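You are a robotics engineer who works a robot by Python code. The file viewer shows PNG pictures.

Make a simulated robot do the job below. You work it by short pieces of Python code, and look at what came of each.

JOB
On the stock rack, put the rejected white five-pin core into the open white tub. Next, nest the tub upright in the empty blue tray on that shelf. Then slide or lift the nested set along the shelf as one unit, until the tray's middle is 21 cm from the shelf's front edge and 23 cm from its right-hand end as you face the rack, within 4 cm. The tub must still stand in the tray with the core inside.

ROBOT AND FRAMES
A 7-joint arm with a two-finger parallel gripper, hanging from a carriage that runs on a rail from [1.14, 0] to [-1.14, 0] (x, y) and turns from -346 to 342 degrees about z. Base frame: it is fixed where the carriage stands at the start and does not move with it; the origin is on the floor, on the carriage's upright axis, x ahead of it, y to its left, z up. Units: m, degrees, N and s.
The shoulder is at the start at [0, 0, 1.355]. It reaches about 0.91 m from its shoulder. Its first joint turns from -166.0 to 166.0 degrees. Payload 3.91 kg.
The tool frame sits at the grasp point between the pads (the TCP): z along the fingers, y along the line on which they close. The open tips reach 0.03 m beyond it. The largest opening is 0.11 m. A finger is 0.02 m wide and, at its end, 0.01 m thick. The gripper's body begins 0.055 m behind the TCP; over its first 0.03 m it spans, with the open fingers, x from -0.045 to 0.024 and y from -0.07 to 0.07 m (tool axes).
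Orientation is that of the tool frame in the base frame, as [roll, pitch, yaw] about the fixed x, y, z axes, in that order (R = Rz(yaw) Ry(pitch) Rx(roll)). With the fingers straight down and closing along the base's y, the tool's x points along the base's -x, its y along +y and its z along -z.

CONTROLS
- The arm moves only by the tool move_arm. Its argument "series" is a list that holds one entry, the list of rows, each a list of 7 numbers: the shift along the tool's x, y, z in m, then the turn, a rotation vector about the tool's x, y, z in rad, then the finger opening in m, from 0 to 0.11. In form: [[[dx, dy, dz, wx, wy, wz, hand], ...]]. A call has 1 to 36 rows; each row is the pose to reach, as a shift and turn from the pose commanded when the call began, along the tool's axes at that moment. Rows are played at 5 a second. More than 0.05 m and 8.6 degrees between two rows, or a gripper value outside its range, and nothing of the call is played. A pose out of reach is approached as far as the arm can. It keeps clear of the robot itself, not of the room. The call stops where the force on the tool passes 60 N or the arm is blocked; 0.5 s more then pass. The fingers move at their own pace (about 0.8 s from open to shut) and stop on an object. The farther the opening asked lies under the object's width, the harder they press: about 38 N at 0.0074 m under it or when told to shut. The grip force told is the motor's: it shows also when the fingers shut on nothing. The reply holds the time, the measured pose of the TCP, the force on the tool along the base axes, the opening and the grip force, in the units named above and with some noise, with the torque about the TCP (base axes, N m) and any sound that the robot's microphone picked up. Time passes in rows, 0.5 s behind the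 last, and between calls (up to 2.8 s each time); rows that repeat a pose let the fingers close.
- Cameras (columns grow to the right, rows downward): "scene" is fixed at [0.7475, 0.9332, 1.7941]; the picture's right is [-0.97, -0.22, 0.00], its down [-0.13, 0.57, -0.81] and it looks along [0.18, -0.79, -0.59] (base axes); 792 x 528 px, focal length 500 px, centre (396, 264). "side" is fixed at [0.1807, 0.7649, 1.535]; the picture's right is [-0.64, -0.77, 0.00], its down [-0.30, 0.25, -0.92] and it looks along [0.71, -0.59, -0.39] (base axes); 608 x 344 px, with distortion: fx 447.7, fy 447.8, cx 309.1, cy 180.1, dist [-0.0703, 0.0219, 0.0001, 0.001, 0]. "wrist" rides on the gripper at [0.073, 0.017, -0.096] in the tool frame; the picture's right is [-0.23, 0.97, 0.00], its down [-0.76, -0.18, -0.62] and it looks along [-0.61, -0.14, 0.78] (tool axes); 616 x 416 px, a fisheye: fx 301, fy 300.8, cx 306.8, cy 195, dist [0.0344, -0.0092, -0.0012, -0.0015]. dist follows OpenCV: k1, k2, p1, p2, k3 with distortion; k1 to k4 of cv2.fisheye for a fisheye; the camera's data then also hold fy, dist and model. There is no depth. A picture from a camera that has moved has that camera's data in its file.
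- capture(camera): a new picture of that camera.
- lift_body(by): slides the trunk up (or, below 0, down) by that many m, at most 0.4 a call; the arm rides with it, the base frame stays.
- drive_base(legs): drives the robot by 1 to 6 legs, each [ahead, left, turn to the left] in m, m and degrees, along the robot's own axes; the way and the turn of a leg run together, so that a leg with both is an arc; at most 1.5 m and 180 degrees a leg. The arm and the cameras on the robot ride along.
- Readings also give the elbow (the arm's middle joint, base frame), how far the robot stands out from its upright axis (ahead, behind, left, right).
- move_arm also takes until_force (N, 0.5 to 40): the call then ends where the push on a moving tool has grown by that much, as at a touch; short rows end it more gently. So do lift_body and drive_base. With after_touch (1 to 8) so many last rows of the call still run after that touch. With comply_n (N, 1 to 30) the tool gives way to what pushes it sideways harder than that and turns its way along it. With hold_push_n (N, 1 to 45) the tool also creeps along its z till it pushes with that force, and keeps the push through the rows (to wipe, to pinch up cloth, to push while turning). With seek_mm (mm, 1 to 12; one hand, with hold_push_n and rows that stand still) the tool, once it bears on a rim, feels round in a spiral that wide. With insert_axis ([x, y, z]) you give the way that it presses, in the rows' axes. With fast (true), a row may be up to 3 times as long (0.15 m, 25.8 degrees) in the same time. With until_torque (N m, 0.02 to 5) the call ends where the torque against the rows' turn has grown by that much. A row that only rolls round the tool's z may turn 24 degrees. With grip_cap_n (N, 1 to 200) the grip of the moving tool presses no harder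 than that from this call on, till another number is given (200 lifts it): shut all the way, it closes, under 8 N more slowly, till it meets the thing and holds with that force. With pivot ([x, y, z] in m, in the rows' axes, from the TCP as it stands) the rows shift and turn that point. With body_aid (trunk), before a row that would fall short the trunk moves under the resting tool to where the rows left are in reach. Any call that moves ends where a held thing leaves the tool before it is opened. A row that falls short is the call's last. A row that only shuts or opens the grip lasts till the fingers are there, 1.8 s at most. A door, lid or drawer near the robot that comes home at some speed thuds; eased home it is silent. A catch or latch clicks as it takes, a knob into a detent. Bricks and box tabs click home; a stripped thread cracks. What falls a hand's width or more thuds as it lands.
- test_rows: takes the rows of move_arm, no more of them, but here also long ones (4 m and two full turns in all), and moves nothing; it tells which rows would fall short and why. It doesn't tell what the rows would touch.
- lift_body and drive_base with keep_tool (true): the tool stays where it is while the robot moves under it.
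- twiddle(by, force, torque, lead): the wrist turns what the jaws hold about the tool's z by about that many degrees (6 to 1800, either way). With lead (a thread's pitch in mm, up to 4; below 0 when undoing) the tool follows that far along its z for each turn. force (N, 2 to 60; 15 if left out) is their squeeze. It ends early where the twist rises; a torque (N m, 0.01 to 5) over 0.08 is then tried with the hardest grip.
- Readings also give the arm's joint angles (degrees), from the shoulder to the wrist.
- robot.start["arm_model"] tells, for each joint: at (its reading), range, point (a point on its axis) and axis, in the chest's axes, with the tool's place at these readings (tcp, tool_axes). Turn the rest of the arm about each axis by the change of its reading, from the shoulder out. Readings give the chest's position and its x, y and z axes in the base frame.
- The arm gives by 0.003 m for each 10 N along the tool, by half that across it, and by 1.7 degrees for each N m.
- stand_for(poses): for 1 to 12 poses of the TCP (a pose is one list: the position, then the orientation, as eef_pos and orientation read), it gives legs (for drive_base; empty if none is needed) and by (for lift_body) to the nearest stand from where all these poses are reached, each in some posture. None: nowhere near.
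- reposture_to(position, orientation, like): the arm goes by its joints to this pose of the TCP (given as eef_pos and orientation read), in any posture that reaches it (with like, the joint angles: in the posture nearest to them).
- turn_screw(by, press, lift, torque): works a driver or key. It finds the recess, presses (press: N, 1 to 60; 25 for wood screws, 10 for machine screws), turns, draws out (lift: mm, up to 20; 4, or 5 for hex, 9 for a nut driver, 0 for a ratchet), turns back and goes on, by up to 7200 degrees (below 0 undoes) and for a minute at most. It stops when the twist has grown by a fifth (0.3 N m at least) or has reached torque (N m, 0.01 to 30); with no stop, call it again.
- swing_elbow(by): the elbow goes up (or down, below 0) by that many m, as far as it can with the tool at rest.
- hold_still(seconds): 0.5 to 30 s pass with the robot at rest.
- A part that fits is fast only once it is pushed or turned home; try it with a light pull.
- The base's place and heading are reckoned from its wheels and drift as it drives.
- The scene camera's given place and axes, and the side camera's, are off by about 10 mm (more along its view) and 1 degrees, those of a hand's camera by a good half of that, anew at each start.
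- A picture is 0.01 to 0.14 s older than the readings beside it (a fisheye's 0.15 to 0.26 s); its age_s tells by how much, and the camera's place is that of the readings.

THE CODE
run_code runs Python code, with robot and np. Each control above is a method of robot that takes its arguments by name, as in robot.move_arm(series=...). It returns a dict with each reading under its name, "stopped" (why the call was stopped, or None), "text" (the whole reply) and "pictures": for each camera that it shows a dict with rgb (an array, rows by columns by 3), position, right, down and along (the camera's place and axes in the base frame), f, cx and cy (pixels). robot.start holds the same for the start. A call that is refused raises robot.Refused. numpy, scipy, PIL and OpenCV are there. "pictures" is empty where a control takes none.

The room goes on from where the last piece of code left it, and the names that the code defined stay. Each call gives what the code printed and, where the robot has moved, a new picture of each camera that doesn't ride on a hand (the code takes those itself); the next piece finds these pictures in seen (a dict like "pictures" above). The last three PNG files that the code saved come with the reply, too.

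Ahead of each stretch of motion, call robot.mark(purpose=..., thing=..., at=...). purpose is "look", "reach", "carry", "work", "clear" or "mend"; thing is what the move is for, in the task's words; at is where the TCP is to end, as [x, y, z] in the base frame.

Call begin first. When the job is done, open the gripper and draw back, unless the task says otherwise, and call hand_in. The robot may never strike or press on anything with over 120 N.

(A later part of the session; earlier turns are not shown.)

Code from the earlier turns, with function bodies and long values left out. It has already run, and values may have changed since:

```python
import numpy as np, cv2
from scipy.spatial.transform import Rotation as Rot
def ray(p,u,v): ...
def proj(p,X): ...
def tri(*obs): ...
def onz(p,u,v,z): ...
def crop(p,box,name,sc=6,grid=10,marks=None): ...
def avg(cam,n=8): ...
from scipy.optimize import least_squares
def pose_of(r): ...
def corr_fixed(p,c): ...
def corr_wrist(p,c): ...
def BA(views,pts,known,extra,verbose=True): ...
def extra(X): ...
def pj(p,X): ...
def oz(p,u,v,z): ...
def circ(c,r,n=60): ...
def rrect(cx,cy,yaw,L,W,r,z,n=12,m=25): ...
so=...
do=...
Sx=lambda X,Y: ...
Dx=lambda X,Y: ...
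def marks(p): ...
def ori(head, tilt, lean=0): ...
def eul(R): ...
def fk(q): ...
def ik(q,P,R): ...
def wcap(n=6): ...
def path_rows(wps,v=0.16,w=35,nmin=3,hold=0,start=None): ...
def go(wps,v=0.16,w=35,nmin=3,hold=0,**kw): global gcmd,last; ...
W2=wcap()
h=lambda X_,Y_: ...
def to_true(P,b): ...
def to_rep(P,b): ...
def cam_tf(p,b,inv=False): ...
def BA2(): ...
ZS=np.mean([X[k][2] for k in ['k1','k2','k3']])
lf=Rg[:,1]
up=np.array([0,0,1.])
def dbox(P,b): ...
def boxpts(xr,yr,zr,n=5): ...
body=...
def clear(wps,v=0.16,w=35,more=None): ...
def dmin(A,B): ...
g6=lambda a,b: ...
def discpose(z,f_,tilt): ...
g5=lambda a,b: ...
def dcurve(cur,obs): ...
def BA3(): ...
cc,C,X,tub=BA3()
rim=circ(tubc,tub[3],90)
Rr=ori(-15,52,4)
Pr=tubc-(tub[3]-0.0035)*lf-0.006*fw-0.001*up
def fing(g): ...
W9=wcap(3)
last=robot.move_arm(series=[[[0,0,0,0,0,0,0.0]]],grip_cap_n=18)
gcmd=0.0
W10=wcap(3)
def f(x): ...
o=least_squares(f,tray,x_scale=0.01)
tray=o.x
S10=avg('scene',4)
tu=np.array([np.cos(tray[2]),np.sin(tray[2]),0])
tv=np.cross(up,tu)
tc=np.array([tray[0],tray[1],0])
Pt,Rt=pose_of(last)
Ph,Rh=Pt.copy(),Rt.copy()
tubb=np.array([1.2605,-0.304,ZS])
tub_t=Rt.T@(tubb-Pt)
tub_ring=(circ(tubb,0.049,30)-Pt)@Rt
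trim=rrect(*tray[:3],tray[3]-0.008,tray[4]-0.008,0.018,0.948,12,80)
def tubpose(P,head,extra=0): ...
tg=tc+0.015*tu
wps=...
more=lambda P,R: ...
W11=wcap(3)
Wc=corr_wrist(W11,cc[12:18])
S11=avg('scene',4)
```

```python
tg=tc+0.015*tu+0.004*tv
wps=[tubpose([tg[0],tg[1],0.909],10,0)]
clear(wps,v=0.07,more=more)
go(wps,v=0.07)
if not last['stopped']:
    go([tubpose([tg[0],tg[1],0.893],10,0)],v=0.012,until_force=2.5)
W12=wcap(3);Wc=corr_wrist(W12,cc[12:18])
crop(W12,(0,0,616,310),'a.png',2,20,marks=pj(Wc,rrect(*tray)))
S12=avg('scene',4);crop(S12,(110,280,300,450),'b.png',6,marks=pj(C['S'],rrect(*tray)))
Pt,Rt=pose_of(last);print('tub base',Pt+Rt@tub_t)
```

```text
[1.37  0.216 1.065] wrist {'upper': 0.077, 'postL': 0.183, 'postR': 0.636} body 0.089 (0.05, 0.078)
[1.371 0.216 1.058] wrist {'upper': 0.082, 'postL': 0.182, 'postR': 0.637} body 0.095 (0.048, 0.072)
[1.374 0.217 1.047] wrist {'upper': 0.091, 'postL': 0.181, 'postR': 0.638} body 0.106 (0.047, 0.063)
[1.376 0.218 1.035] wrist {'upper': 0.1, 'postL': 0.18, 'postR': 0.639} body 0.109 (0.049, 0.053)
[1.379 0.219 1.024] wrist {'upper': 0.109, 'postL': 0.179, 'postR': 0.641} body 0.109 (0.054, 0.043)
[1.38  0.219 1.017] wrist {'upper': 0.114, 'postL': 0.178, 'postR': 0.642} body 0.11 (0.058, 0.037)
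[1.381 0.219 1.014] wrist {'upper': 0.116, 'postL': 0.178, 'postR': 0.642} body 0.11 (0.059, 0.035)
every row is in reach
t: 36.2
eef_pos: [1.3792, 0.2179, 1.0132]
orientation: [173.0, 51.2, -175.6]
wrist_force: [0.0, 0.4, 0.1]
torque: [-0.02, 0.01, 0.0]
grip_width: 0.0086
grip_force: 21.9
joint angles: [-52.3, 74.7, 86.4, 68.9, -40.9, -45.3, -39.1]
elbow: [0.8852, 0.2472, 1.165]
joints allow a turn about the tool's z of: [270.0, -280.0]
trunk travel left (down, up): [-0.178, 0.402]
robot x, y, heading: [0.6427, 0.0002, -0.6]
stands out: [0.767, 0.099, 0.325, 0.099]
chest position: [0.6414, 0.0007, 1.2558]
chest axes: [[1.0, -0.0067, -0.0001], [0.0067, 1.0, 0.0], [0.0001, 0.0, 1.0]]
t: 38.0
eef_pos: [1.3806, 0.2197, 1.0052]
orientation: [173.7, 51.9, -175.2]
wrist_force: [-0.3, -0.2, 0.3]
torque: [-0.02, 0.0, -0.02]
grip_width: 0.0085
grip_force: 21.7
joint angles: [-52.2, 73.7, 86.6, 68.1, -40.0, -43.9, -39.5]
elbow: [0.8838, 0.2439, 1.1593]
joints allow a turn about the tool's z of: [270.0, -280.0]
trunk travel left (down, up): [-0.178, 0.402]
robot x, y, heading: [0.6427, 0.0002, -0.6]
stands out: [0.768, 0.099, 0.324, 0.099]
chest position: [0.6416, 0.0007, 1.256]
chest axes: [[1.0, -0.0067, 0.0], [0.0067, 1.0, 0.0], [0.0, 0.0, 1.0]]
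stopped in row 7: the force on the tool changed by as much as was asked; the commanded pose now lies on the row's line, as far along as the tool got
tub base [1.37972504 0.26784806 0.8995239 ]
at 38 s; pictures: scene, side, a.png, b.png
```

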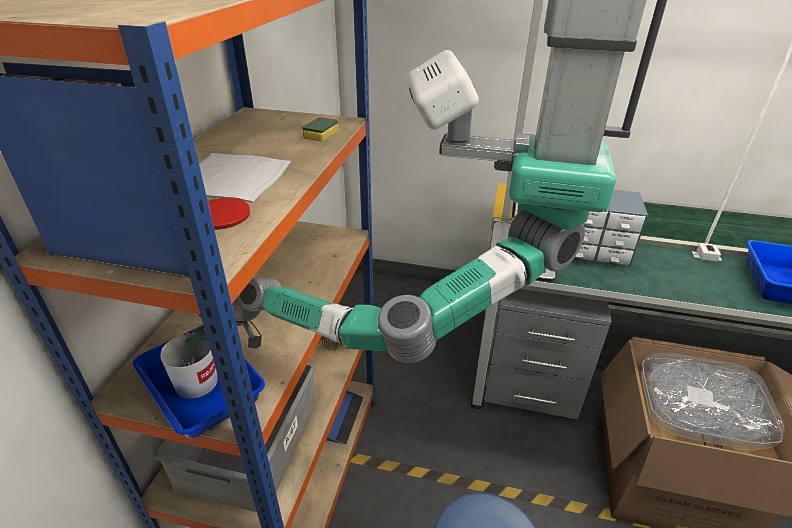

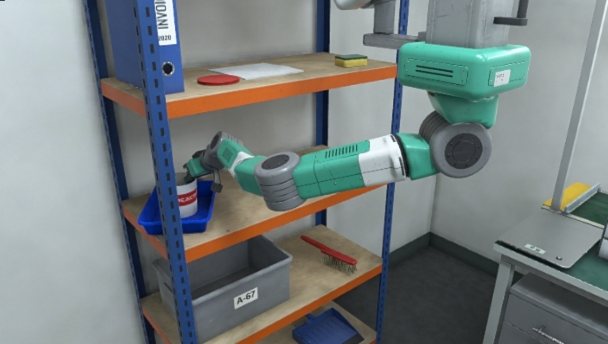

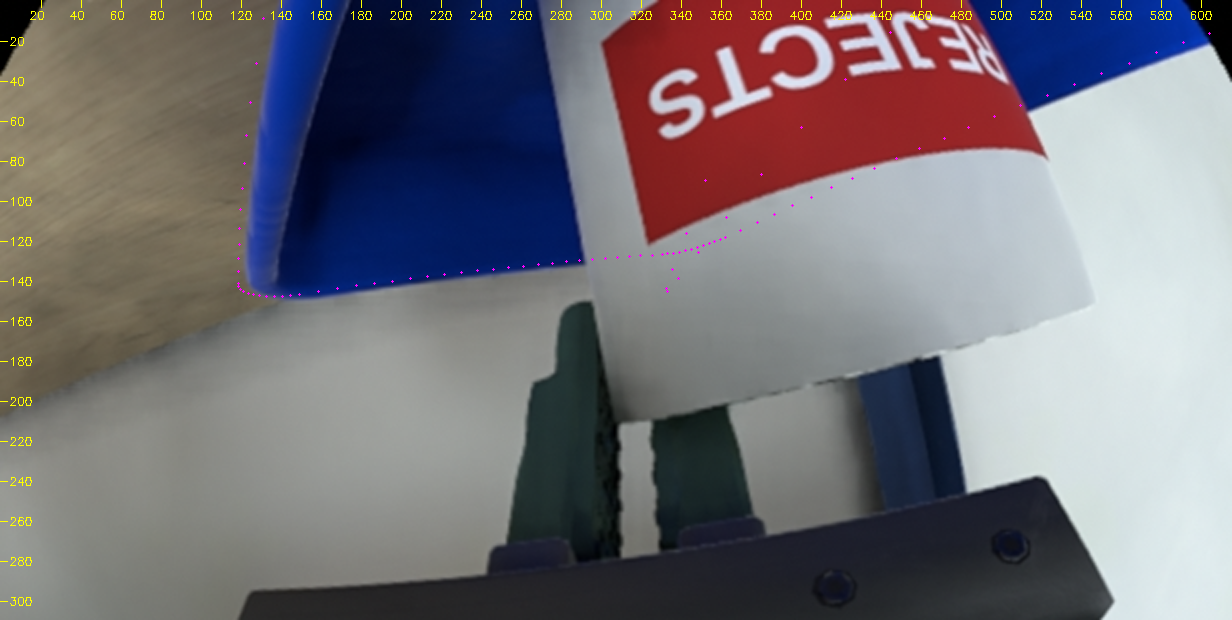

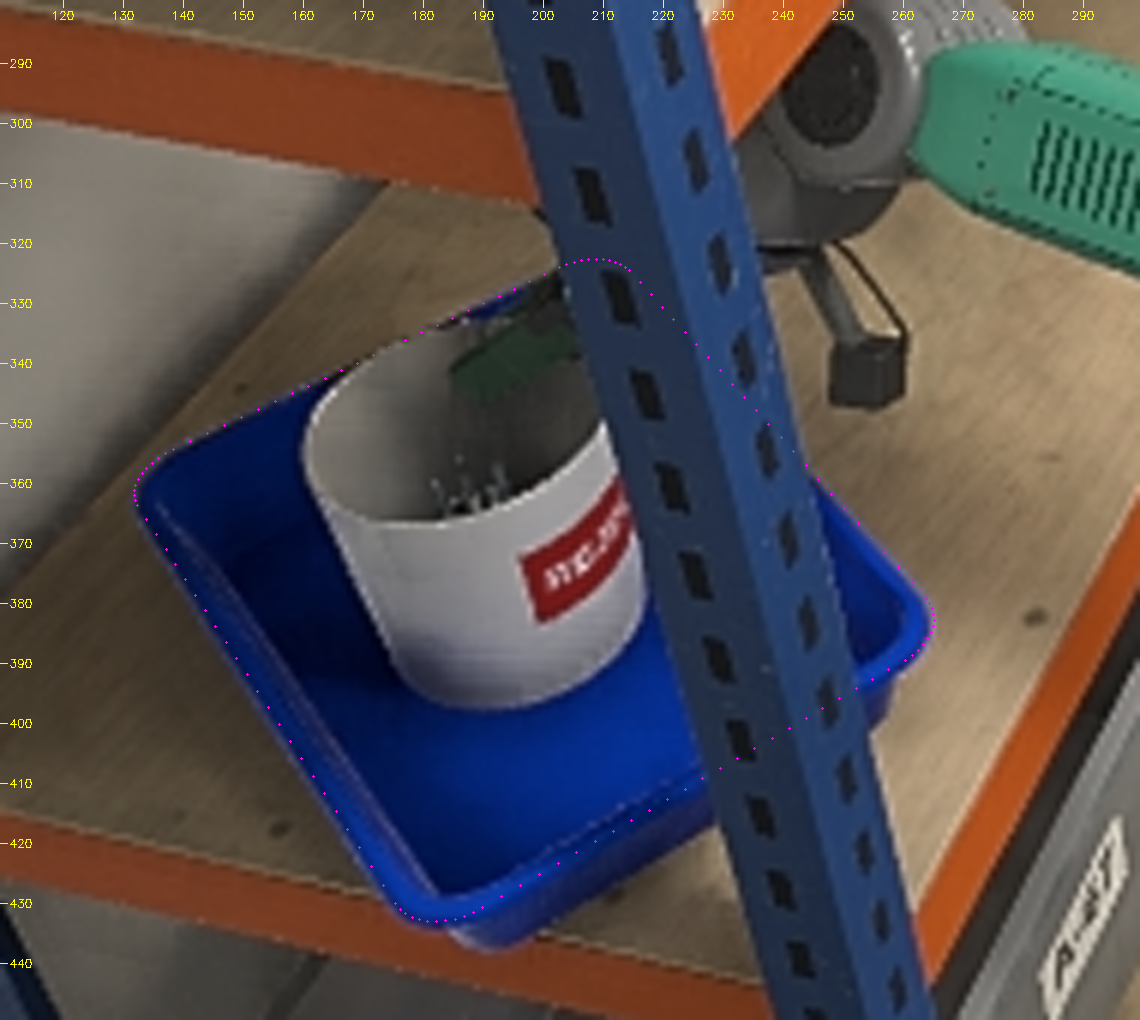

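```python
for uv in [(275,0),(257,130),(245,240),(348,0),(305,130),(281,250)]:
    P=oz(Wc,*h(*uv),0.945)-tc;print(uv,round(P@tu,4),round(P@tv,4))
g2=lambda a,b:(400+a/5-.5,40+b/5-.5)
for uv in [(610,405),(780,265),(340,615)]:
    P=oz(C['W2'],*g2(*uv),0.947)-tc;print('W2 inner',uv,round(P@tu,4),round(P@tv,4))
tubn=Pt+Rt@tub_t;rim=circ([tubn[0],tubn[1],1.007],0.0545,90)
hd=np.degrees(tray[2])
Rw=ori(hd,25,12)
Pw=tc-0.05*tu-0.094*tv+0.945*up
Pw_pre=Pw-0.058*Rw[:,2]
f10=np.array([np.cos(np.radians(10)),np.sin(np.radians(10)),0]);l10=np.cross(up,f10)
gcmd_=gcmd;gcmd=0.032
wps=[(Pt+0.036*up-0.016*f10,Rt,0.032),(Pt+0.042*up-0.07*f10-0.01*l10,ori(-8,44,7),0.036),(Pw_pre,Rw,0.04)]
more2=lambda P,R:(dmin(P+fing(0.036)@R.T,rim),dmin(P+body@R.T,rim),dmin(P+body@R.T,trim))
clear(wps+[(Pw,Rw,0.04)],v=0.09,more=more2);gcmd=gcmd_
```

```text
(275, 0) 0.0054 -0.1004
(257, 130) 0.0373 -0.0997
(245, 240) 0.0866 -0.0999
(348, 0) 0.0051 -0.0909
(305, 130) 0.0383 -0.0912
(281, 250) 0.0967 -0.0902
W2 inner (610, 405) -0.0725 -0.0944
W2 inner (780, 265) -0.1151 -0.0943
W2 inner (340, 615) 0.002 -0.0941
[1.38  0.22  1.009] wrist {'upper': 0.121, 'postL': 0.177, 'postR': 0.643} body 0.109 (0.011, 0.023, 0.03)
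[1.377 0.219 1.021] wrist {'upper': 0.109, 'postL': 0.177, 'postR': 0.642} body 0.108 (0.01, 0.035, 0.042)
[1.37  0.218 1.037] wrist {'upper': 0.093, 'postL': 0.178, 'postR': 0.641} body 0.105 (0.01, 0.053, 0.058)
[1.36  0.215 1.043] wrist {'upper': 0.087, 'postL': 0.179, 'postR': 0.64} body 0.103 (0.014, 0.062, 0.065)
[1.345 0.208 1.045] wrist {'upper': 0.079, 'postL': 0.175, 'postR': 0.644} body 0.099 (0.017, 0.073, 0.074)
[1.327 0.201 1.047] wrist {'upper': 0.07, 'postL': 0.167, 'postR': 0.652} body 0.094 (0.015, 0.084, 0.083)
[1.312 0.198 1.047] wrist {'upper': 0.062, 'postL': 0.159, 'postR': 0.66} body 0.089 (0.018, 0.093, 0.092)
[1.296 0.201 1.044] wrist {'upper': 0.057, 'postL': 0.149, 'postR': 0.67} body 0.081 (0.024, 0.099, 0.098)
[1.279 0.208 1.036] wrist {'upper': 0.057, 'postL': 0.138, 'postR': 0.681} body 0.069 (0.027, 0.101, 0.104)
[1.264 0.216 1.025] wrist {'upper': 0.06, 'postL': 0.128, 'postR': 0.692} body 0.052 (0.033, 0.099, 0.108)
[1.251 0.224 1.013] wrist {'upper': 0.067, 'postL': 0.12, 'postR': 0.7} body 0.04 (0.043, 0.092, 0.103)
[1.245 0.228 1.   ] wrist {'upper': 0.076, 'postL': 0.116, 'postR': 0.704} body 0.033 (0.053, 0.083, 0.092)
[1.246 0.228 0.988] wrist {'upper': 0.088, 'postL': 0.116, 'postR': 0.704} body 0.033 (0.055, 0.074, 0.081)
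[1.251 0.228 0.974] wrist {'upper': 0.101, 'postL': 0.116, 'postR': 0.704} body 0.032 (0.055, 0.06, 0.066)
[1.26  0.226 0.958] wrist {'upper': 0.116, 'postL': 0.117, 'postR': 0.702} body 0.032 (0.054, 0.043, 0.05)
[1.268 0.224 0.948] wrist {'upper': 0.126, 'postL': 0.119, 'postR': 0.7} body 0.033 (0.051, 0.031, 0.04)
[1.271 0.224 0.945] wrist {'upper': 0.129, 'postL': 0.12, 'postR': 0.699} body 0.033 (0.05, 0.027, 0.037)
every row is in reach
at 38 s; pictures: scene, side
```

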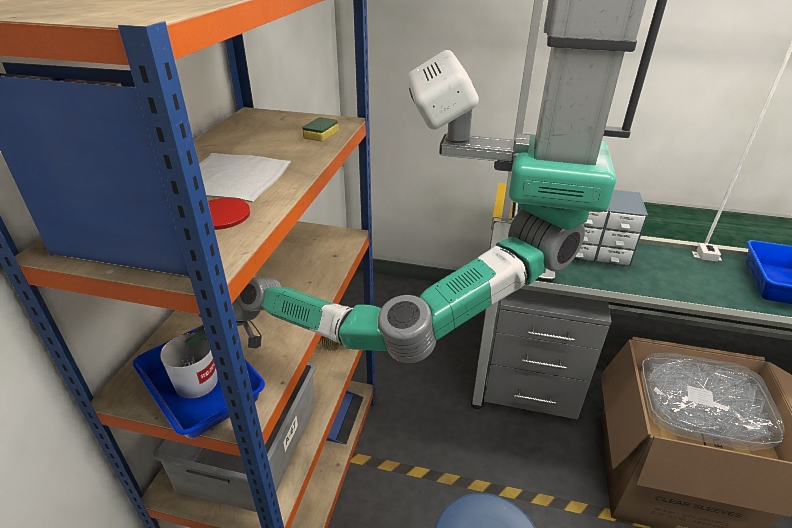

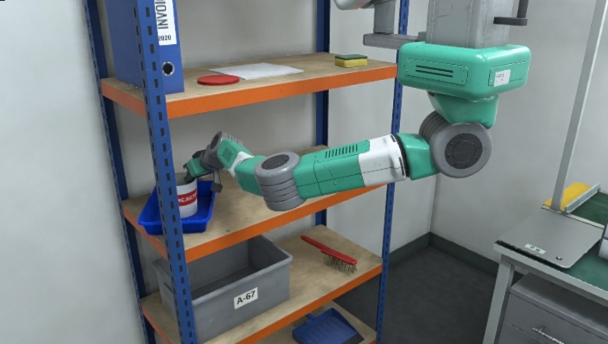

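```python
Rw=ori(hd,30,13)
Pw=tc-0.04*tu-0.0945*tv+0.944*up
Pw_pre=Pw-0.055*Rw[:,2]
robot.mark(purpose='clear',thing='white tub with the core',at=(Pt+0.036*up-0.016*f10).tolist())
last=robot.move_arm(series=[[[0,0,0,0,0,0,0.032]]]);gcmd=0.032;print(last['text'])
wps=[(Pt+0.036*up-0.016*f10,Rt,0.032),(Pt+0.038*up-0.07*f10-0.012*l10,ori(-4,51,6),0.036),(Pw_pre,Rw,0.042)]
clear(wps+[(Pw,Rw,0.042)],v=0.09,more=more2)
robot.mark(purpose='reach',thing='blue tray',at=Pw.tolist())
go(wps,v=0.09)
W13=wcap(3);Wc=corr_wrist(W13,cc[12:18])
crop(W13,(100,0,616,310),'a.png',3,20,marks=np.r_[pj(Wc,rrect(*tray,12,60)),pj(Wc,rim)])
```

```text
t: 38.6
eef_pos: [1.3806, 0.2197, 1.0052]
orientation: [173.7, 51.9, -175.2]
wrist_force: [0.0, -0.2, 0.1]
mean force: [-0.11, -0.25, 0.12]
torque: [-0.01, 0.02, -0.04]
grip_width: 0.0317
grip_force: 0.0
joint angles: [-52.2, 73.7, 86.6, 68.1, -40.0, -43.8, -39.5]
elbow: [0.8838, 0.2439, 1.1593]
joints allow a turn about the tool's z of: [270.0, -280.0]
trunk travel left (down, up): [-0.178, 0.402]
robot x, y, heading: [0.6427, 0.0002, -0.6]
stands out: [0.77, 0.099, 0.324, 0.099]
chest position: [0.6415, 0.0007, 1.256]
chest axes: [[1.0, -0.0067, 0.0], [0.0067, 1.0, 0.0], [0.0, 0.0, 1.0]]
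[1.38 0.22 1.01] wrist {'upper': 0.121, 'postL': 0.177, 'postR': 0.643} body 0.109 (0.011, 0.024, 0.03)
[1.377 0.219 1.023] wrist {'upper': 0.107, 'postL': 0.177, 'postR': 0.642} body 0.108 (0.01, 0.037, 0.044)
[1.369 0.218 1.039] wrist {'upper': 0.092, 'postL': 0.178, 'postR': 0.641} body 0.105 (0.01, 0.054, 0.06)
[1.358 0.214 1.042] wrist {'upper': 0.088, 'postL': 0.179, 'postR': 0.64} body 0.103 (0.014, 0.062, 0.064)
[1.342 0.206 1.043] wrist {'upper': 0.087, 'postL': 0.178, 'postR': 0.641} body 0.1 (0.013, 0.072, 0.068)
[1.324 0.198 1.043] wrist {'upper': 0.086, 'postL': 0.172, 'postR': 0.647} body 0.097 (0.012, 0.083, 0.071)
[1.308 0.196 1.043] wrist {'upper': 0.086, 'postL': 0.163, 'postR': 0.657} body 0.09 (0.018, 0.09, 0.074)
[1.292 0.201 1.037] wrist {'upper': 0.086, 'postL': 0.149, 'postR': 0.672} body 0.079 (0.023, 0.096, 0.079)
[1.275 0.209 1.026] wrist {'upper': 0.084, 'postL': 0.134, 'postR': 0.688} body 0.066 (0.026, 0.097, 0.085)
[1.261 0.217 1.013] wrist {'upper': 0.085, 'postL': 0.122, 'postR': 0.7} body 0.047 (0.035, 0.092, 0.09)
[1.252 0.223 0.999] wrist {'upper': 0.09, 'postL': 0.115, 'postR': 0.707} body 0.036 (0.046, 0.082, 0.087)
[1.251 0.224 0.986] wrist {'upper': 0.1, 'postL': 0.114, 'postR': 0.708} body 0.033 (0.051, 0.072, 0.075)
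[1.256 0.223 0.972] wrist {'upper': 0.113, 'postL': 0.113, 'postR': 0.707} body 0.033 (0.052, 0.059, 0.061)
[1.267 0.221 0.957] wrist {'upper': 0.126, 'postL': 0.115, 'postR': 0.705} body 0.033 (0.051, 0.041, 0.045)
[1.276 0.219 0.947] wrist {'upper': 0.136, 'postL': 0.117, 'postR': 0.702} body 0.033 (0.048, 0.028, 0.034)
[1.279 0.218 0.944] wrist {'upper': 0.139, 'postL': 0.118, 'postR': 0.701} body 0.034 (0.047, 0.024, 0.029)
every row is in reach
t: 41.7
eef_pos: [1.251, 0.2249, 0.9909]
orientation: [164.8, 29.0, 138.2]
wrist_force: [1.1, -0.7, 0.1]
torque: [-0.02, 0.04, 0.02]
grip_width: 0.0415
grip_force: 0.0
joint angles: [-68.7, 83.4, 96.7, 84.7, -80.8, -50.5, 19.4]
elbow: [0.8058, 0.3138, 1.2101]
joints allow a turn about the tool's z of: [150.0, -200.0]
trunk travel left (down, up): [-0.178, 0.402]
robot x, y, heading: [0.6427, 0.0002, -0.6]
stands out: [0.646, 0.094, 0.382, 0.094]
chest position: [0.6429, 0.001, 1.2563]
chest axes: [[1.0, -0.0068, 0.0001], [0.0068, 1.0, 0.0], [-0.0001, 0.0, 1.0]]
at 42 s; pictures: scene, side, a.png
```

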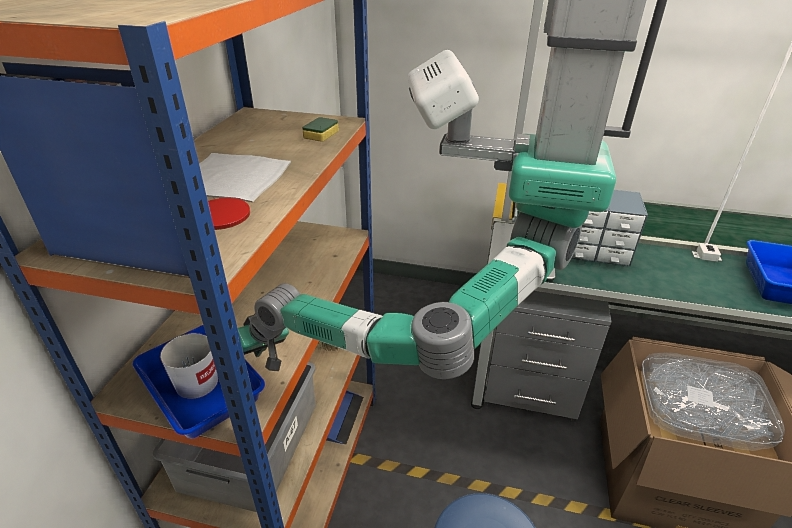

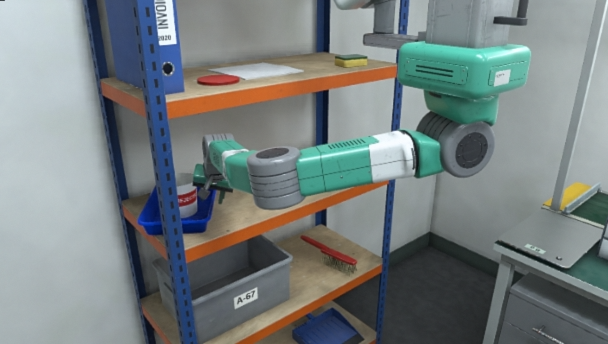

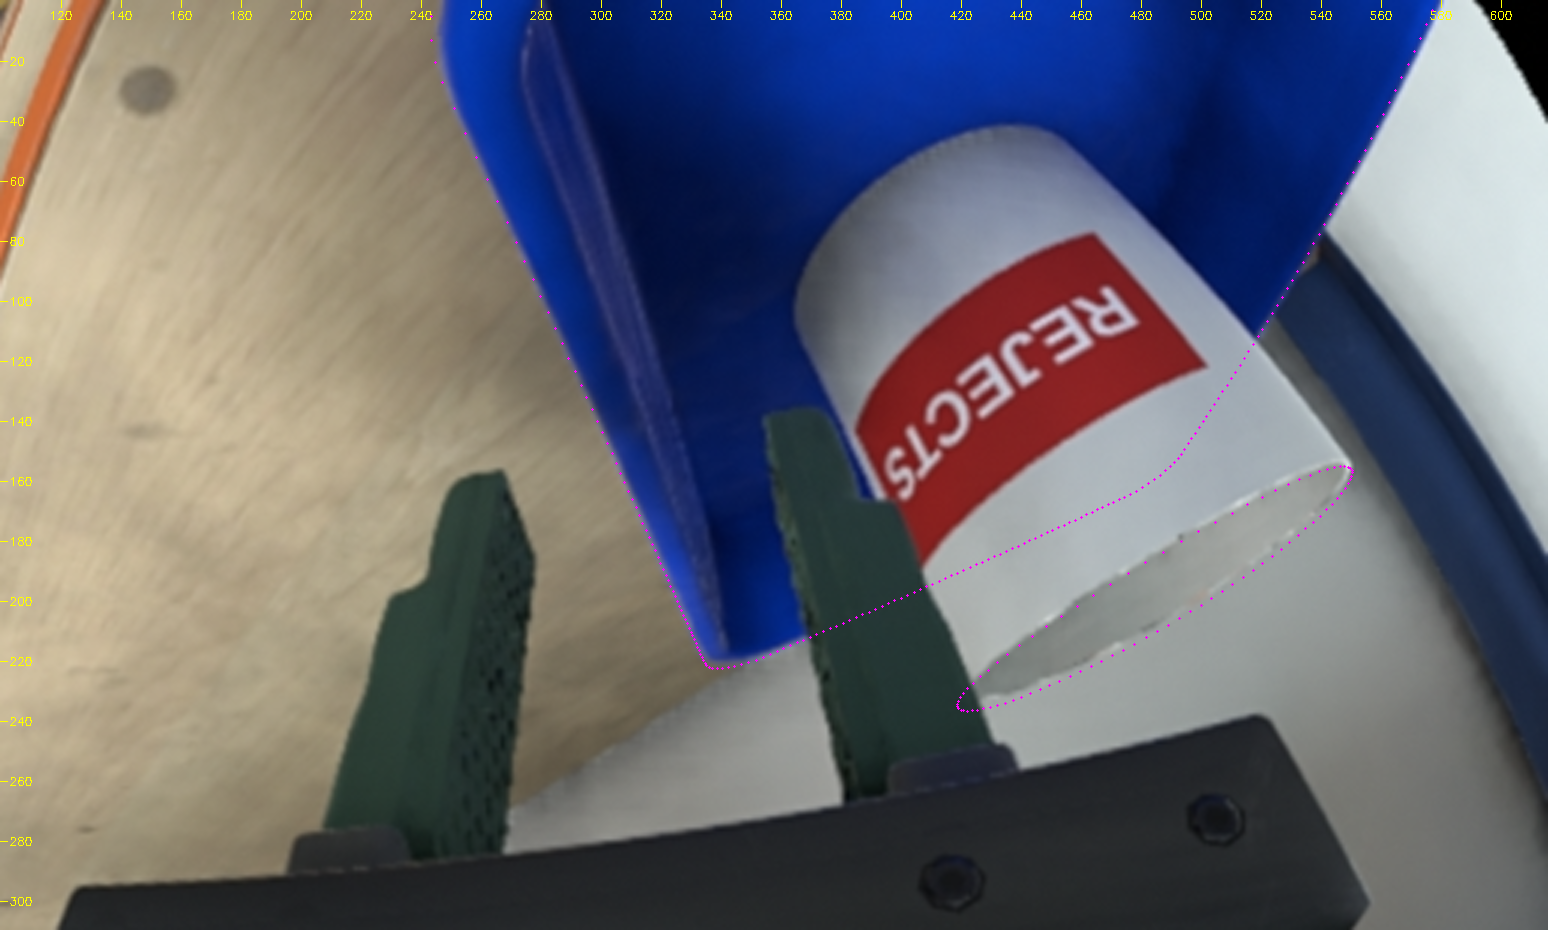

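```python
g13=lambda a,b:(100+a/3-.5,b/3-.5)
for nm,z,L in [('outer',0.944,[(480,160),(560,335),(640,510)]),('inner top',0.946,[(545,155),(615,350),(680,520)]),('inner bottom',0.899,[(595,160),(655,360),(700,510)])]:
    print(nm,[np.round([(oz(Wc,*g13(*uv),z)-tc)@tu,(oz(Wc,*g13(*uv),z)-tc)@tv],4).tolist() for uv in L])
print('k2',oz(Wc,*g13(148,90),ZS),X['k2'])
Rw=ori(hd,30,12)
go([(Pw,Rw,0.038)],v=0.07)
W14=wcap(3);Wc=corr_wrist(W14,cc[12:18])
crop(W14,(100,0,616,310),'a.png',3,20,marks=np.r_[pj(Wc,rrect(*tray,12,60)),pj(Wc,rim)])
```

```text
outer [[-0.1095, -0.101], [-0.071, -0.101], [-0.0048, -0.1006]]
inner top [[-0.1077, -0.0933], [-0.0643, -0.0938], [0.0037, -0.0931]]
inner bottom [[-0.0628, -0.0815], [0.0075, -0.0821], [0.0991, -0.0822]]
k2 [1.18645428 0.21953732 0.89708471] [1.18660265 0.21957932 0.89719765]
t: 43.4
eef_pos: [1.2796, 0.2146, 0.9437]
orientation: [166.1, 29.5, 138.7]
wrist_force: [0.9, -0.9, 0.0]
torque: [-0.05, -0.01, 0.02]
grip_width: 0.0388
grip_force: 0.1
joint angles: [-62.8, 78.9, 97.6, 75.2, -81.3, -47.6, 23.4]
elbow: [0.8356, 0.2913, 1.1832]
joints allow a turn about the tool's z of: [150.0, -200.0]
trunk travel left (down, up): [-0.178, 0.402]
robot x, y, heading: [0.6427, 0.0002, -0.6]
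stands out: [0.673, 0.095, 0.363, 0.095]
chest position: [0.6428, 0.001, 1.2562]
chest axes: [[1.0, -0.0068, 0.0], [0.0068, 1.0, -0.0001], [0.0, 0.0001, 1.0]]
at 43 s; pictures: scene, side, a.png
```

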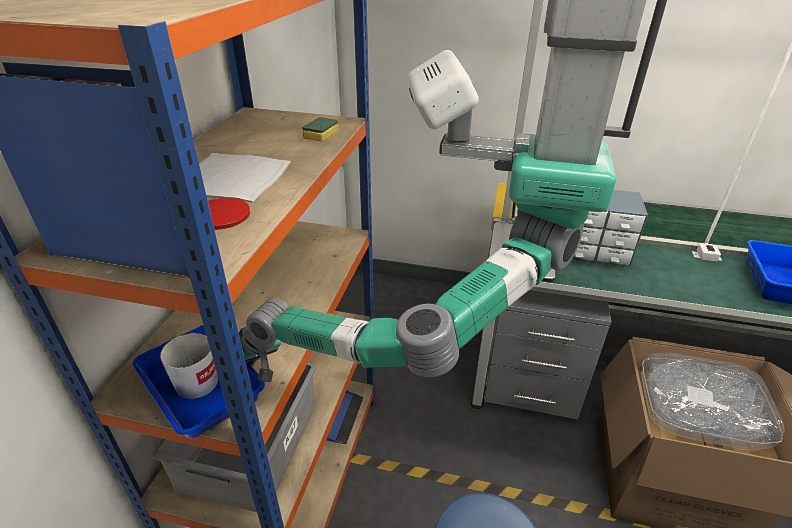

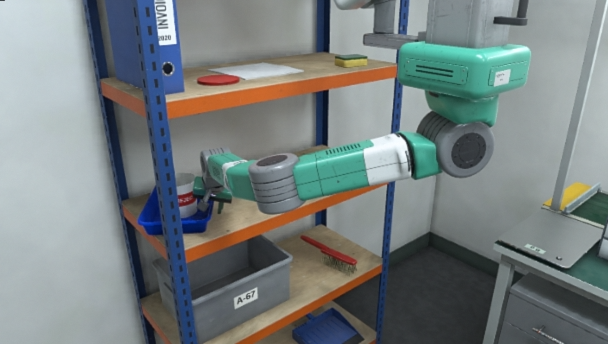

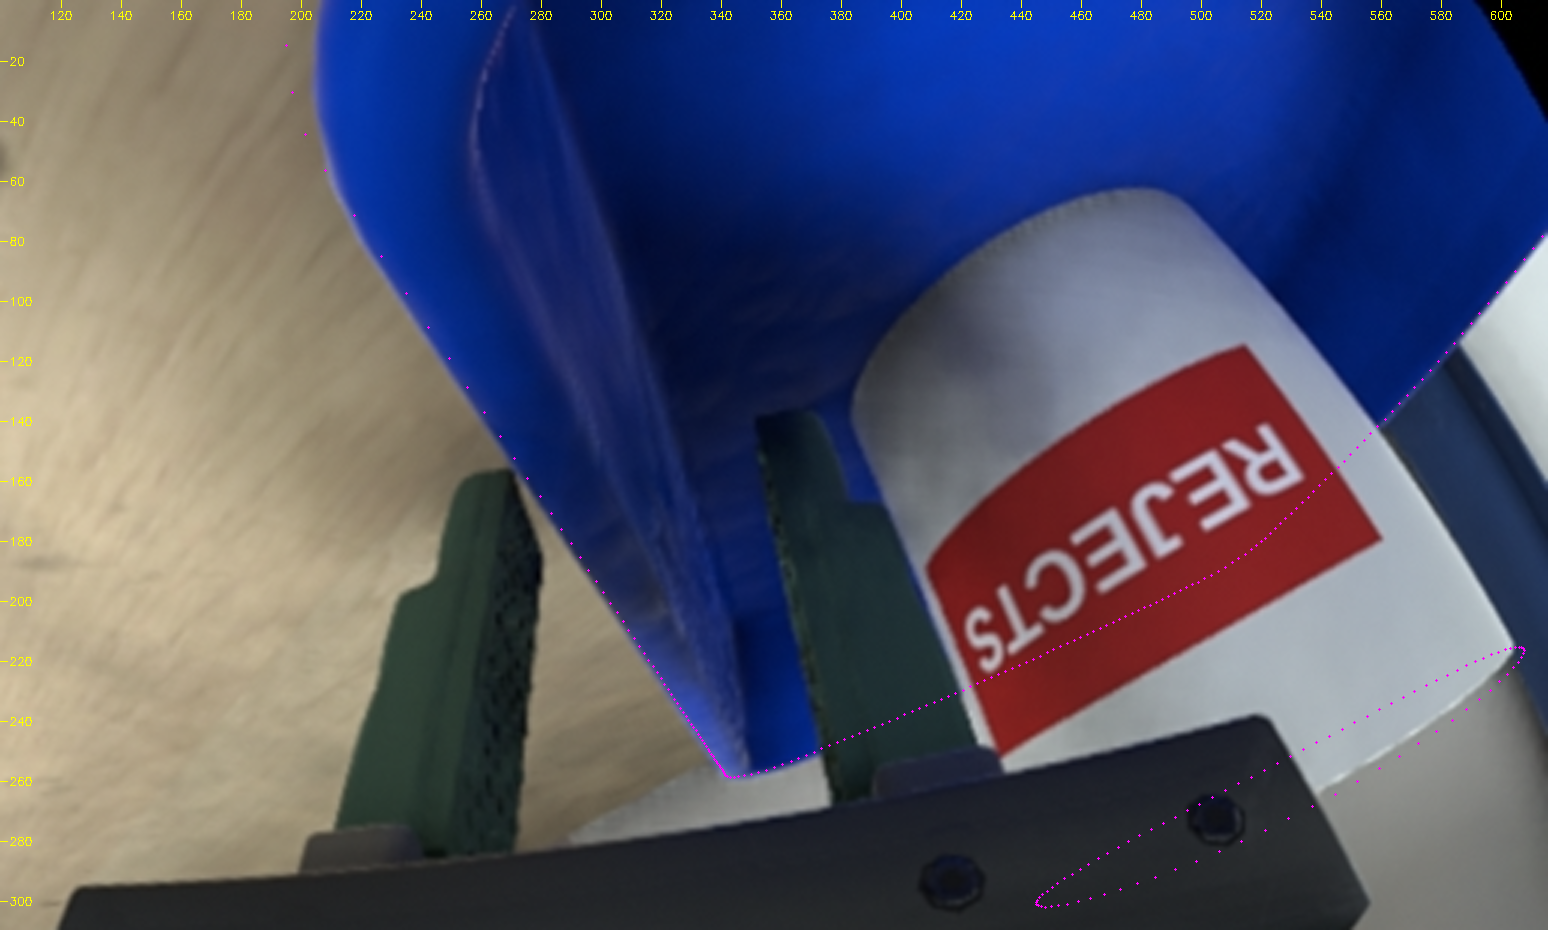

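```python
last=robot.move_arm(series=[[[0,0,0,0,0,0,0.0]]],grip_cap_n=18);gcmd=0.0;print(last['text'])
W15=wcap(3);Wc=corr_wrist(W15,cc[12:18])
crop(W15,(100,0,616,310),'a.png',3,20,marks=np.r_[pj(Wc,rrect(*tray,12,60)),pj(Wc,rim)])
S15=avg('scene',4);crop(S15,(110,205,390,450),'b.png',4,marks=pj(C['S'],rrect(*tray)))
# shelf frame
ey=X['FL']-X['FR'];ey[2]=0;ey/=np.linalg.norm(ey);ex=np.cross(ey,up)
re=[oz(C['S'],u,v,ZS) for u,v in [(298,220.6),(310,222.2),(345,226.8),(366,229.8)]]+[oz(C['D'],u,v,ZS) for u,v in [(357.5,157.5),(387,168.6)]]+[oz(C['W7'],*h(*a),ZS) for a in [(55,281),(115,313),(250,377),(368,433)]]+[X['BRc']]
print(np.round([(P-X['FR'])@ey for P in re],4))
corner=X['FR']+ey*np.mean([(P-X['FR'])@ey for P in re]);corner[2]=0
goal=corner+0.21*ex+0.23*ey;print('corner',corner,'goal',goal)
Pt,Rt=pose_of(last)
clear([(Pt+goal-tc,Rt,0)],v=0.11)
```

```text
t: 45.4
eef_pos: [1.2797, 0.2175, 0.9455]
orientation: [165.4, 29.3, 138.6]
wrist_force: [-0.8, 0.4, 2.0]
mean force: [-0.1, -0.14, 0.02]
torque: [0.4, -0.35, 0.09]
grip_width: 0.0088
grip_force: 21.8
joint angles: [-63.0, 79.0, 97.8, 75.6, -80.4, -47.4, 22.8]
elbow: [0.8395, 0.2939, 1.1872]
joints allow a turn about the tool's z of: [150.0, -200.0]
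trunk travel left (down, up): [-0.178, 0.402]
robot x, y, heading: [0.6427, 0.0002, -0.6]
stands out: [0.665, 0.095, 0.364, 0.095]
chest position: [0.6429, 0.0011, 1.2562]
chest axes: [[1.0, -0.0067, 0.0001], [0.0067, 1.0, 0.0001], [-0.0001, -0.0001, 1.0]]
[-0.0339 -0.0336 -0.0334 -0.0317 -0.0306 -0.0284 -0.0293 -0.0293 -0.027
 -0.0294 -0.0351]
corner [ 1.17376302 -0.49453466  0.        ] goal [ 1.38272408 -0.26359035  0.        ]
[1.28  0.213 0.946] wrist {'upper': 0.137, 'postL': 0.121, 'postR': 0.698} body 0.038 
[1.28  0.2   0.946] wrist {'upper': 0.137, 'postL': 0.135, 'postR': 0.684} body 0.052 
[1.281 0.178 0.946] wrist {'upper': 0.137, 'postL': 0.156, 'postR': 0.663} body 0.073 
[1.282 0.156 0.946] wrist {'upper': 0.137, 'postL': 0.178, 'postR': 0.641} body 0.095 
[1.282 0.135 0.946] wrist {'upper': 0.137, 'postL': 0.2, 'postR': 0.619} body 0.117 
[1.283 0.113 0.946] wrist {'upper': 0.137, 'postL': 0.222, 'postR': 0.597} body 0.139 
[1.284 0.091 0.946] wrist {'upper': 0.137, 'postL': 0.244, 'postR': 0.575} body 0.161 
[1.285 0.069 0.946] wrist {'upper': 0.137, 'postL': 0.265, 'postR': 0.554} body 0.183 
[1.285 0.047 0.946] wrist {'upper': 0.137, 'postL': 0.287, 'postR': 0.532} body 0.189 
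[1.286 0.025 0.946] wrist {'upper': 0.137, 'postL': 0.309, 'postR': 0.51} body 0.189 
[1.287 0.004 0.946] wrist {'upper': 0.137, 'postL': 0.331, 'postR': 0.488} body 0.189 
[ 1.287 -0.018  0.946] wrist {'upper': 0.137, 'postL': 0.353, 'postR': 0.466} body 0.189 
[ 1.288 -0.04   0.946] wrist {'upper': 0.137, 'postL': 0.375, 'postR': 0.444} body 0.189 
[ 1.289 -0.062  0.946] wrist {'upper': 0.137, 'postL': 0.396, 'postR': 0.423} body 0.189 
[ 1.29  -0.084  0.946] wrist {'upper': 0.137, 'postL': 0.418, 'postR': 0.401} body 0.189 
[ 1.29  -0.106  0.946] wrist {'upper': 0.137, 'postL': 0.44, 'postR': 0.379} body 0.189 
[ 1.291 -0.127  0.946] wrist {'upper': 0.137, 'postL': 0.462, 'postR': 0.357} body 0.189 
[ 1.292 -0.149  0.946] wrist {'upper': 0.137, 'postL': 0.484, 'postR': 0.335} body 0.189 
[ 1.292 -0.171  0.946] wrist {'upper': 0.137, 'postL': 0.506, 'postR': 0.313} body 0.189 
[ 1.293 -0.193  0.946] wrist {'upper': 0.137, 'postL': 0.527, 'postR': 0.292} body 0.189 
[ 1.294 -0.215  0.946] wrist {'upper': 0.137, 'postL': 0.549, 'postR': 0.27} body 0.183 
[ 1.294 -0.237  0.946] wrist {'upper': 0.137, 'postL': 0.571, 'postR': 0.248} body 0.161 
[ 1.295 -0.258  0.946] wrist {'upper': 0.137, 'postL': 0.593, 'postR': 0.226} body 0.14 
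[ 1.296 -0.28   0.946] wrist {'upper': 0.137, 'postL': 0.615, 'postR': 0.204} body 0.119 
[ 1.297 -0.302  0.946] wrist {'upper': 0.137, 'postL': 0.637, 'postR': 0.182} body 0.098 
[ 1.297 -0.315  0.946] wrist {'upper': 0.137, 'postL': 0.65, 'postR': 0.169} body 0.085 
[ 1.297 -0.319  0.946] wrist {'upper': 0.137, 'postL': 0.654, 'postR': 0.165} body 0.081 
every row is in reach
at 45 s; pictures: scene, side, a.png, b.png
```

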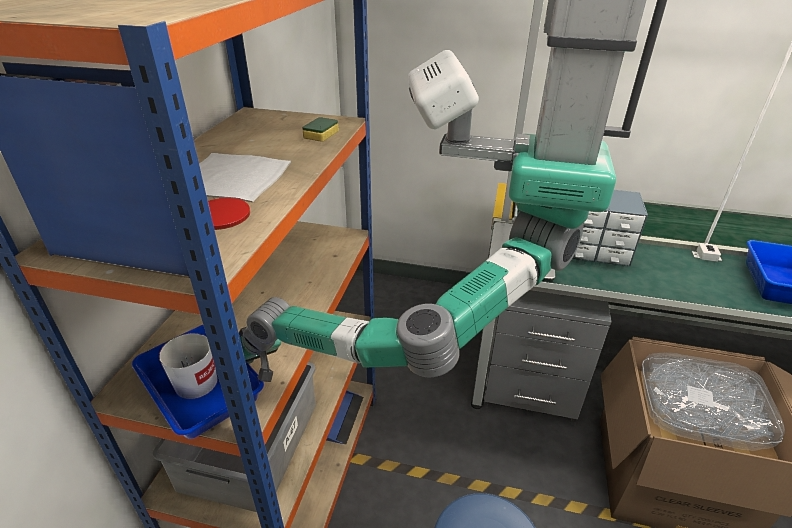

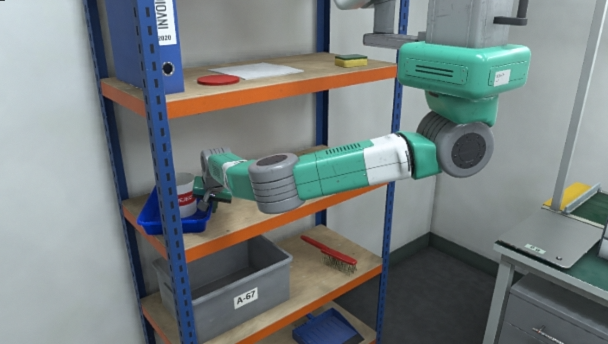

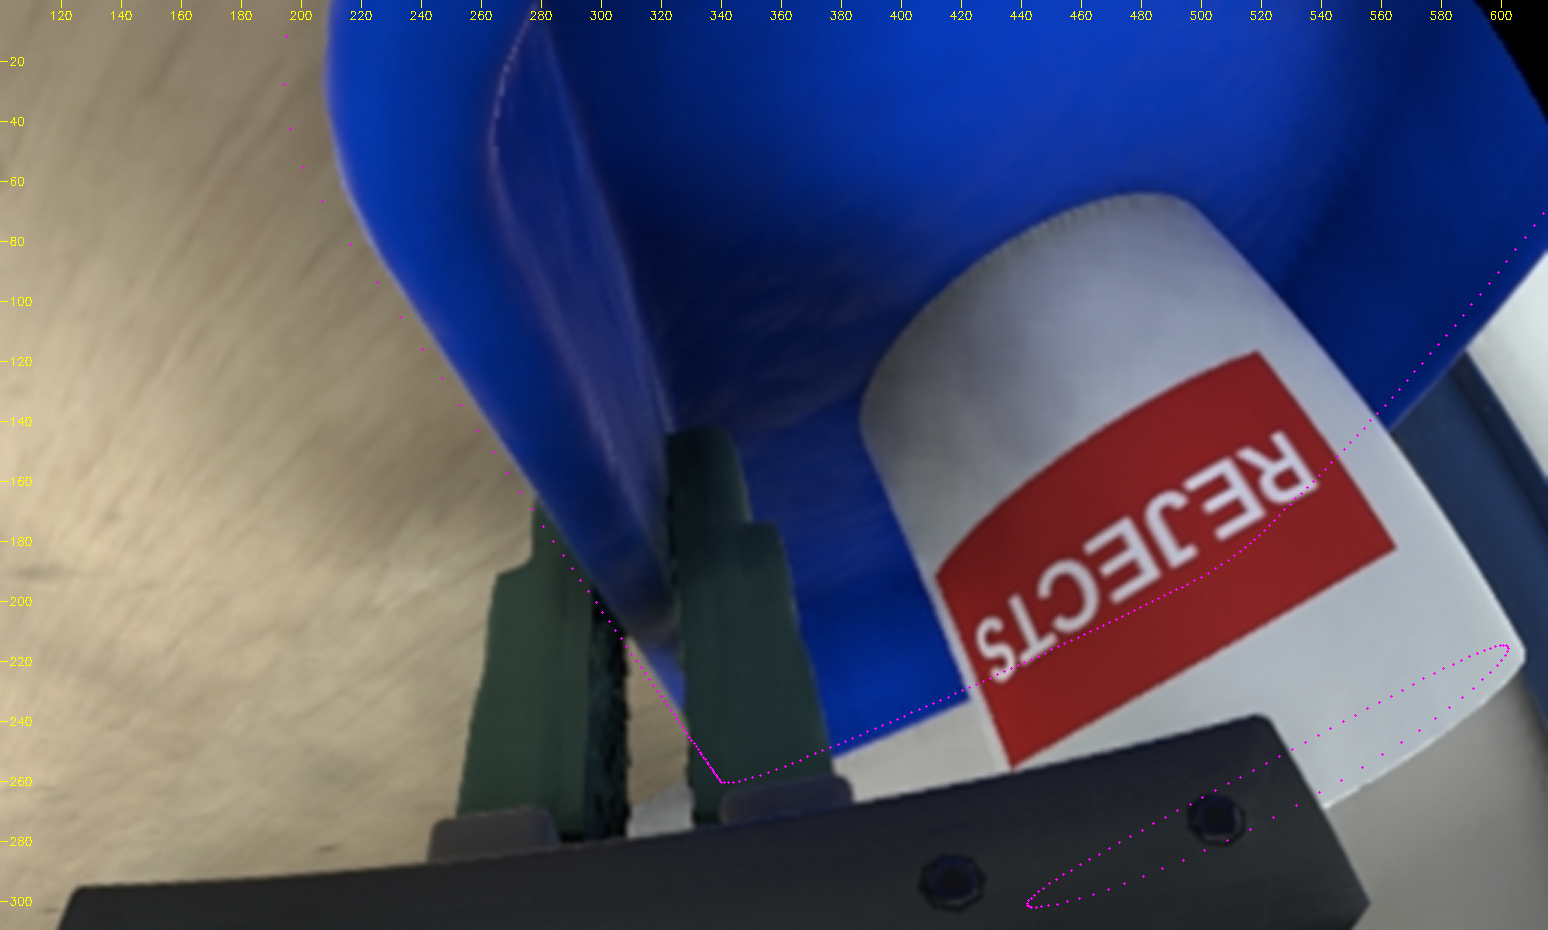

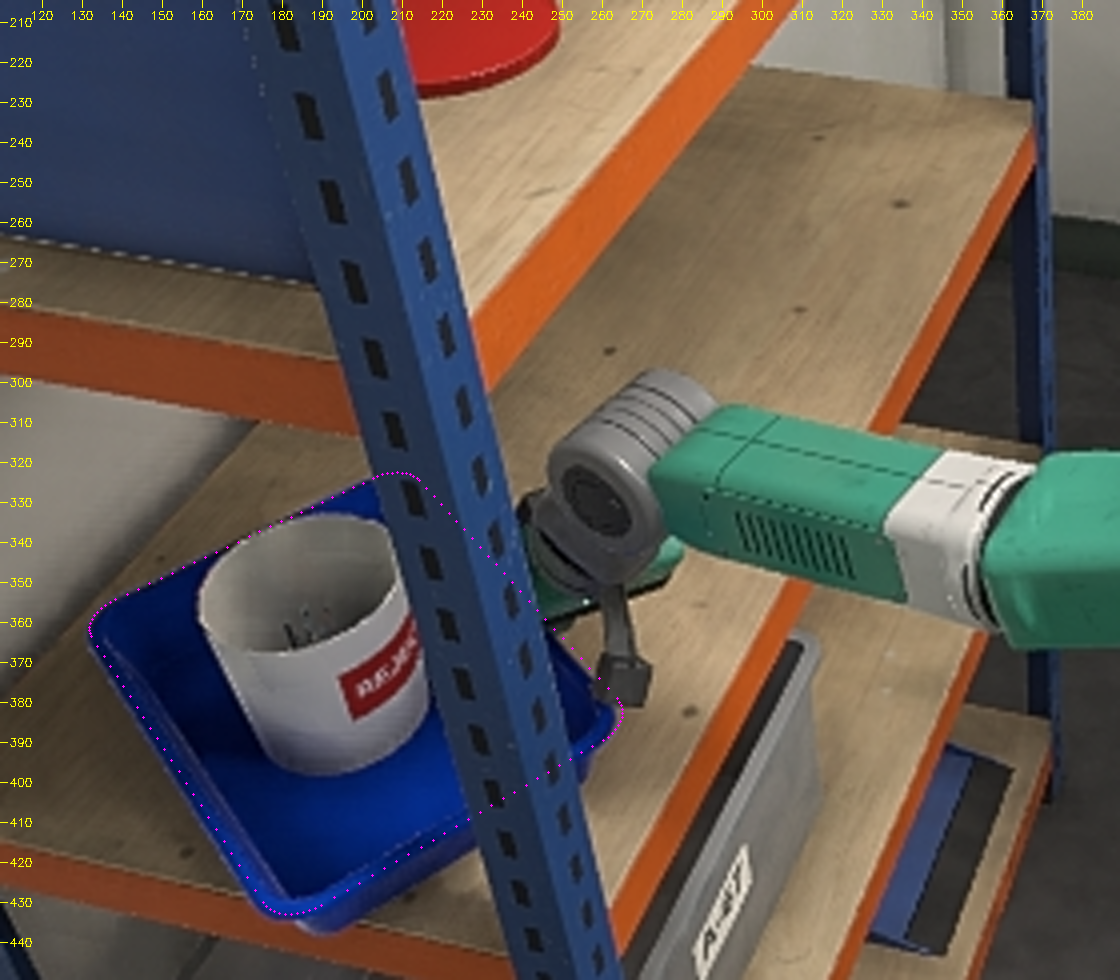

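```python
d=goal-(tc+[0.001,0.004,0])
Re=Rot.from_rotvec(np.radians(1.2)*tu).as_matrix()@Rt
robot.mark(purpose='carry',thing='blue tray with the nested tub and core',at=(Pt+d).tolist())
go([(Pt+0.06*d+0.001*up,Re,0),(Pt+d+0.0005*up,Re,0)],v=0.11)
W16=wcap(3);Wc=corr_wrist(W16,cc[12:18])
trg=tray.copy();trg[:2]=goal[:2]
crop(W16,(100,0,616,310),'a.png',3,20,marks=pj(Wc,rrect(*trg,12,60)))
S16=avg('scene',4);crop(S16,(210,190,390,340),'b.png',6,marks=pj(C['S'],rrect(*trg)))
```

```text
t: 51.5
eef_pos: [1.2938, -0.3233, 0.9502]
orientation: [165.0, 29.2, 138.1]
wrist_force: [0.0, 0.3, -1.4]
torque: [-0.11, 0.06, -0.02]
grip_width: 0.0081
grip_force: 20.0
joint angles: [-3.6, 78.7, 94.9, 63.7, -54.3, -60.8, -33.2]
elbow: [0.9935, -0.0203, 1.1835]
joints allow a turn about the tool's z of: [210.0, -170.0]
trunk travel left (down, up): [-0.178, 0.402]
robot x, y, heading: [0.6427, 0.0002, -0.6]
stands out: [0.682, 0.094, 0.116, 0.372]
chest position: [0.6426, 0.0011, 1.2563]
chest axes: [[1.0, -0.0068, -0.0002], [0.0068, 1.0, 0.0001], [0.0002, -0.0001, 1.0]]
at 52 s; pictures: scene, side, a.png, b.png
```

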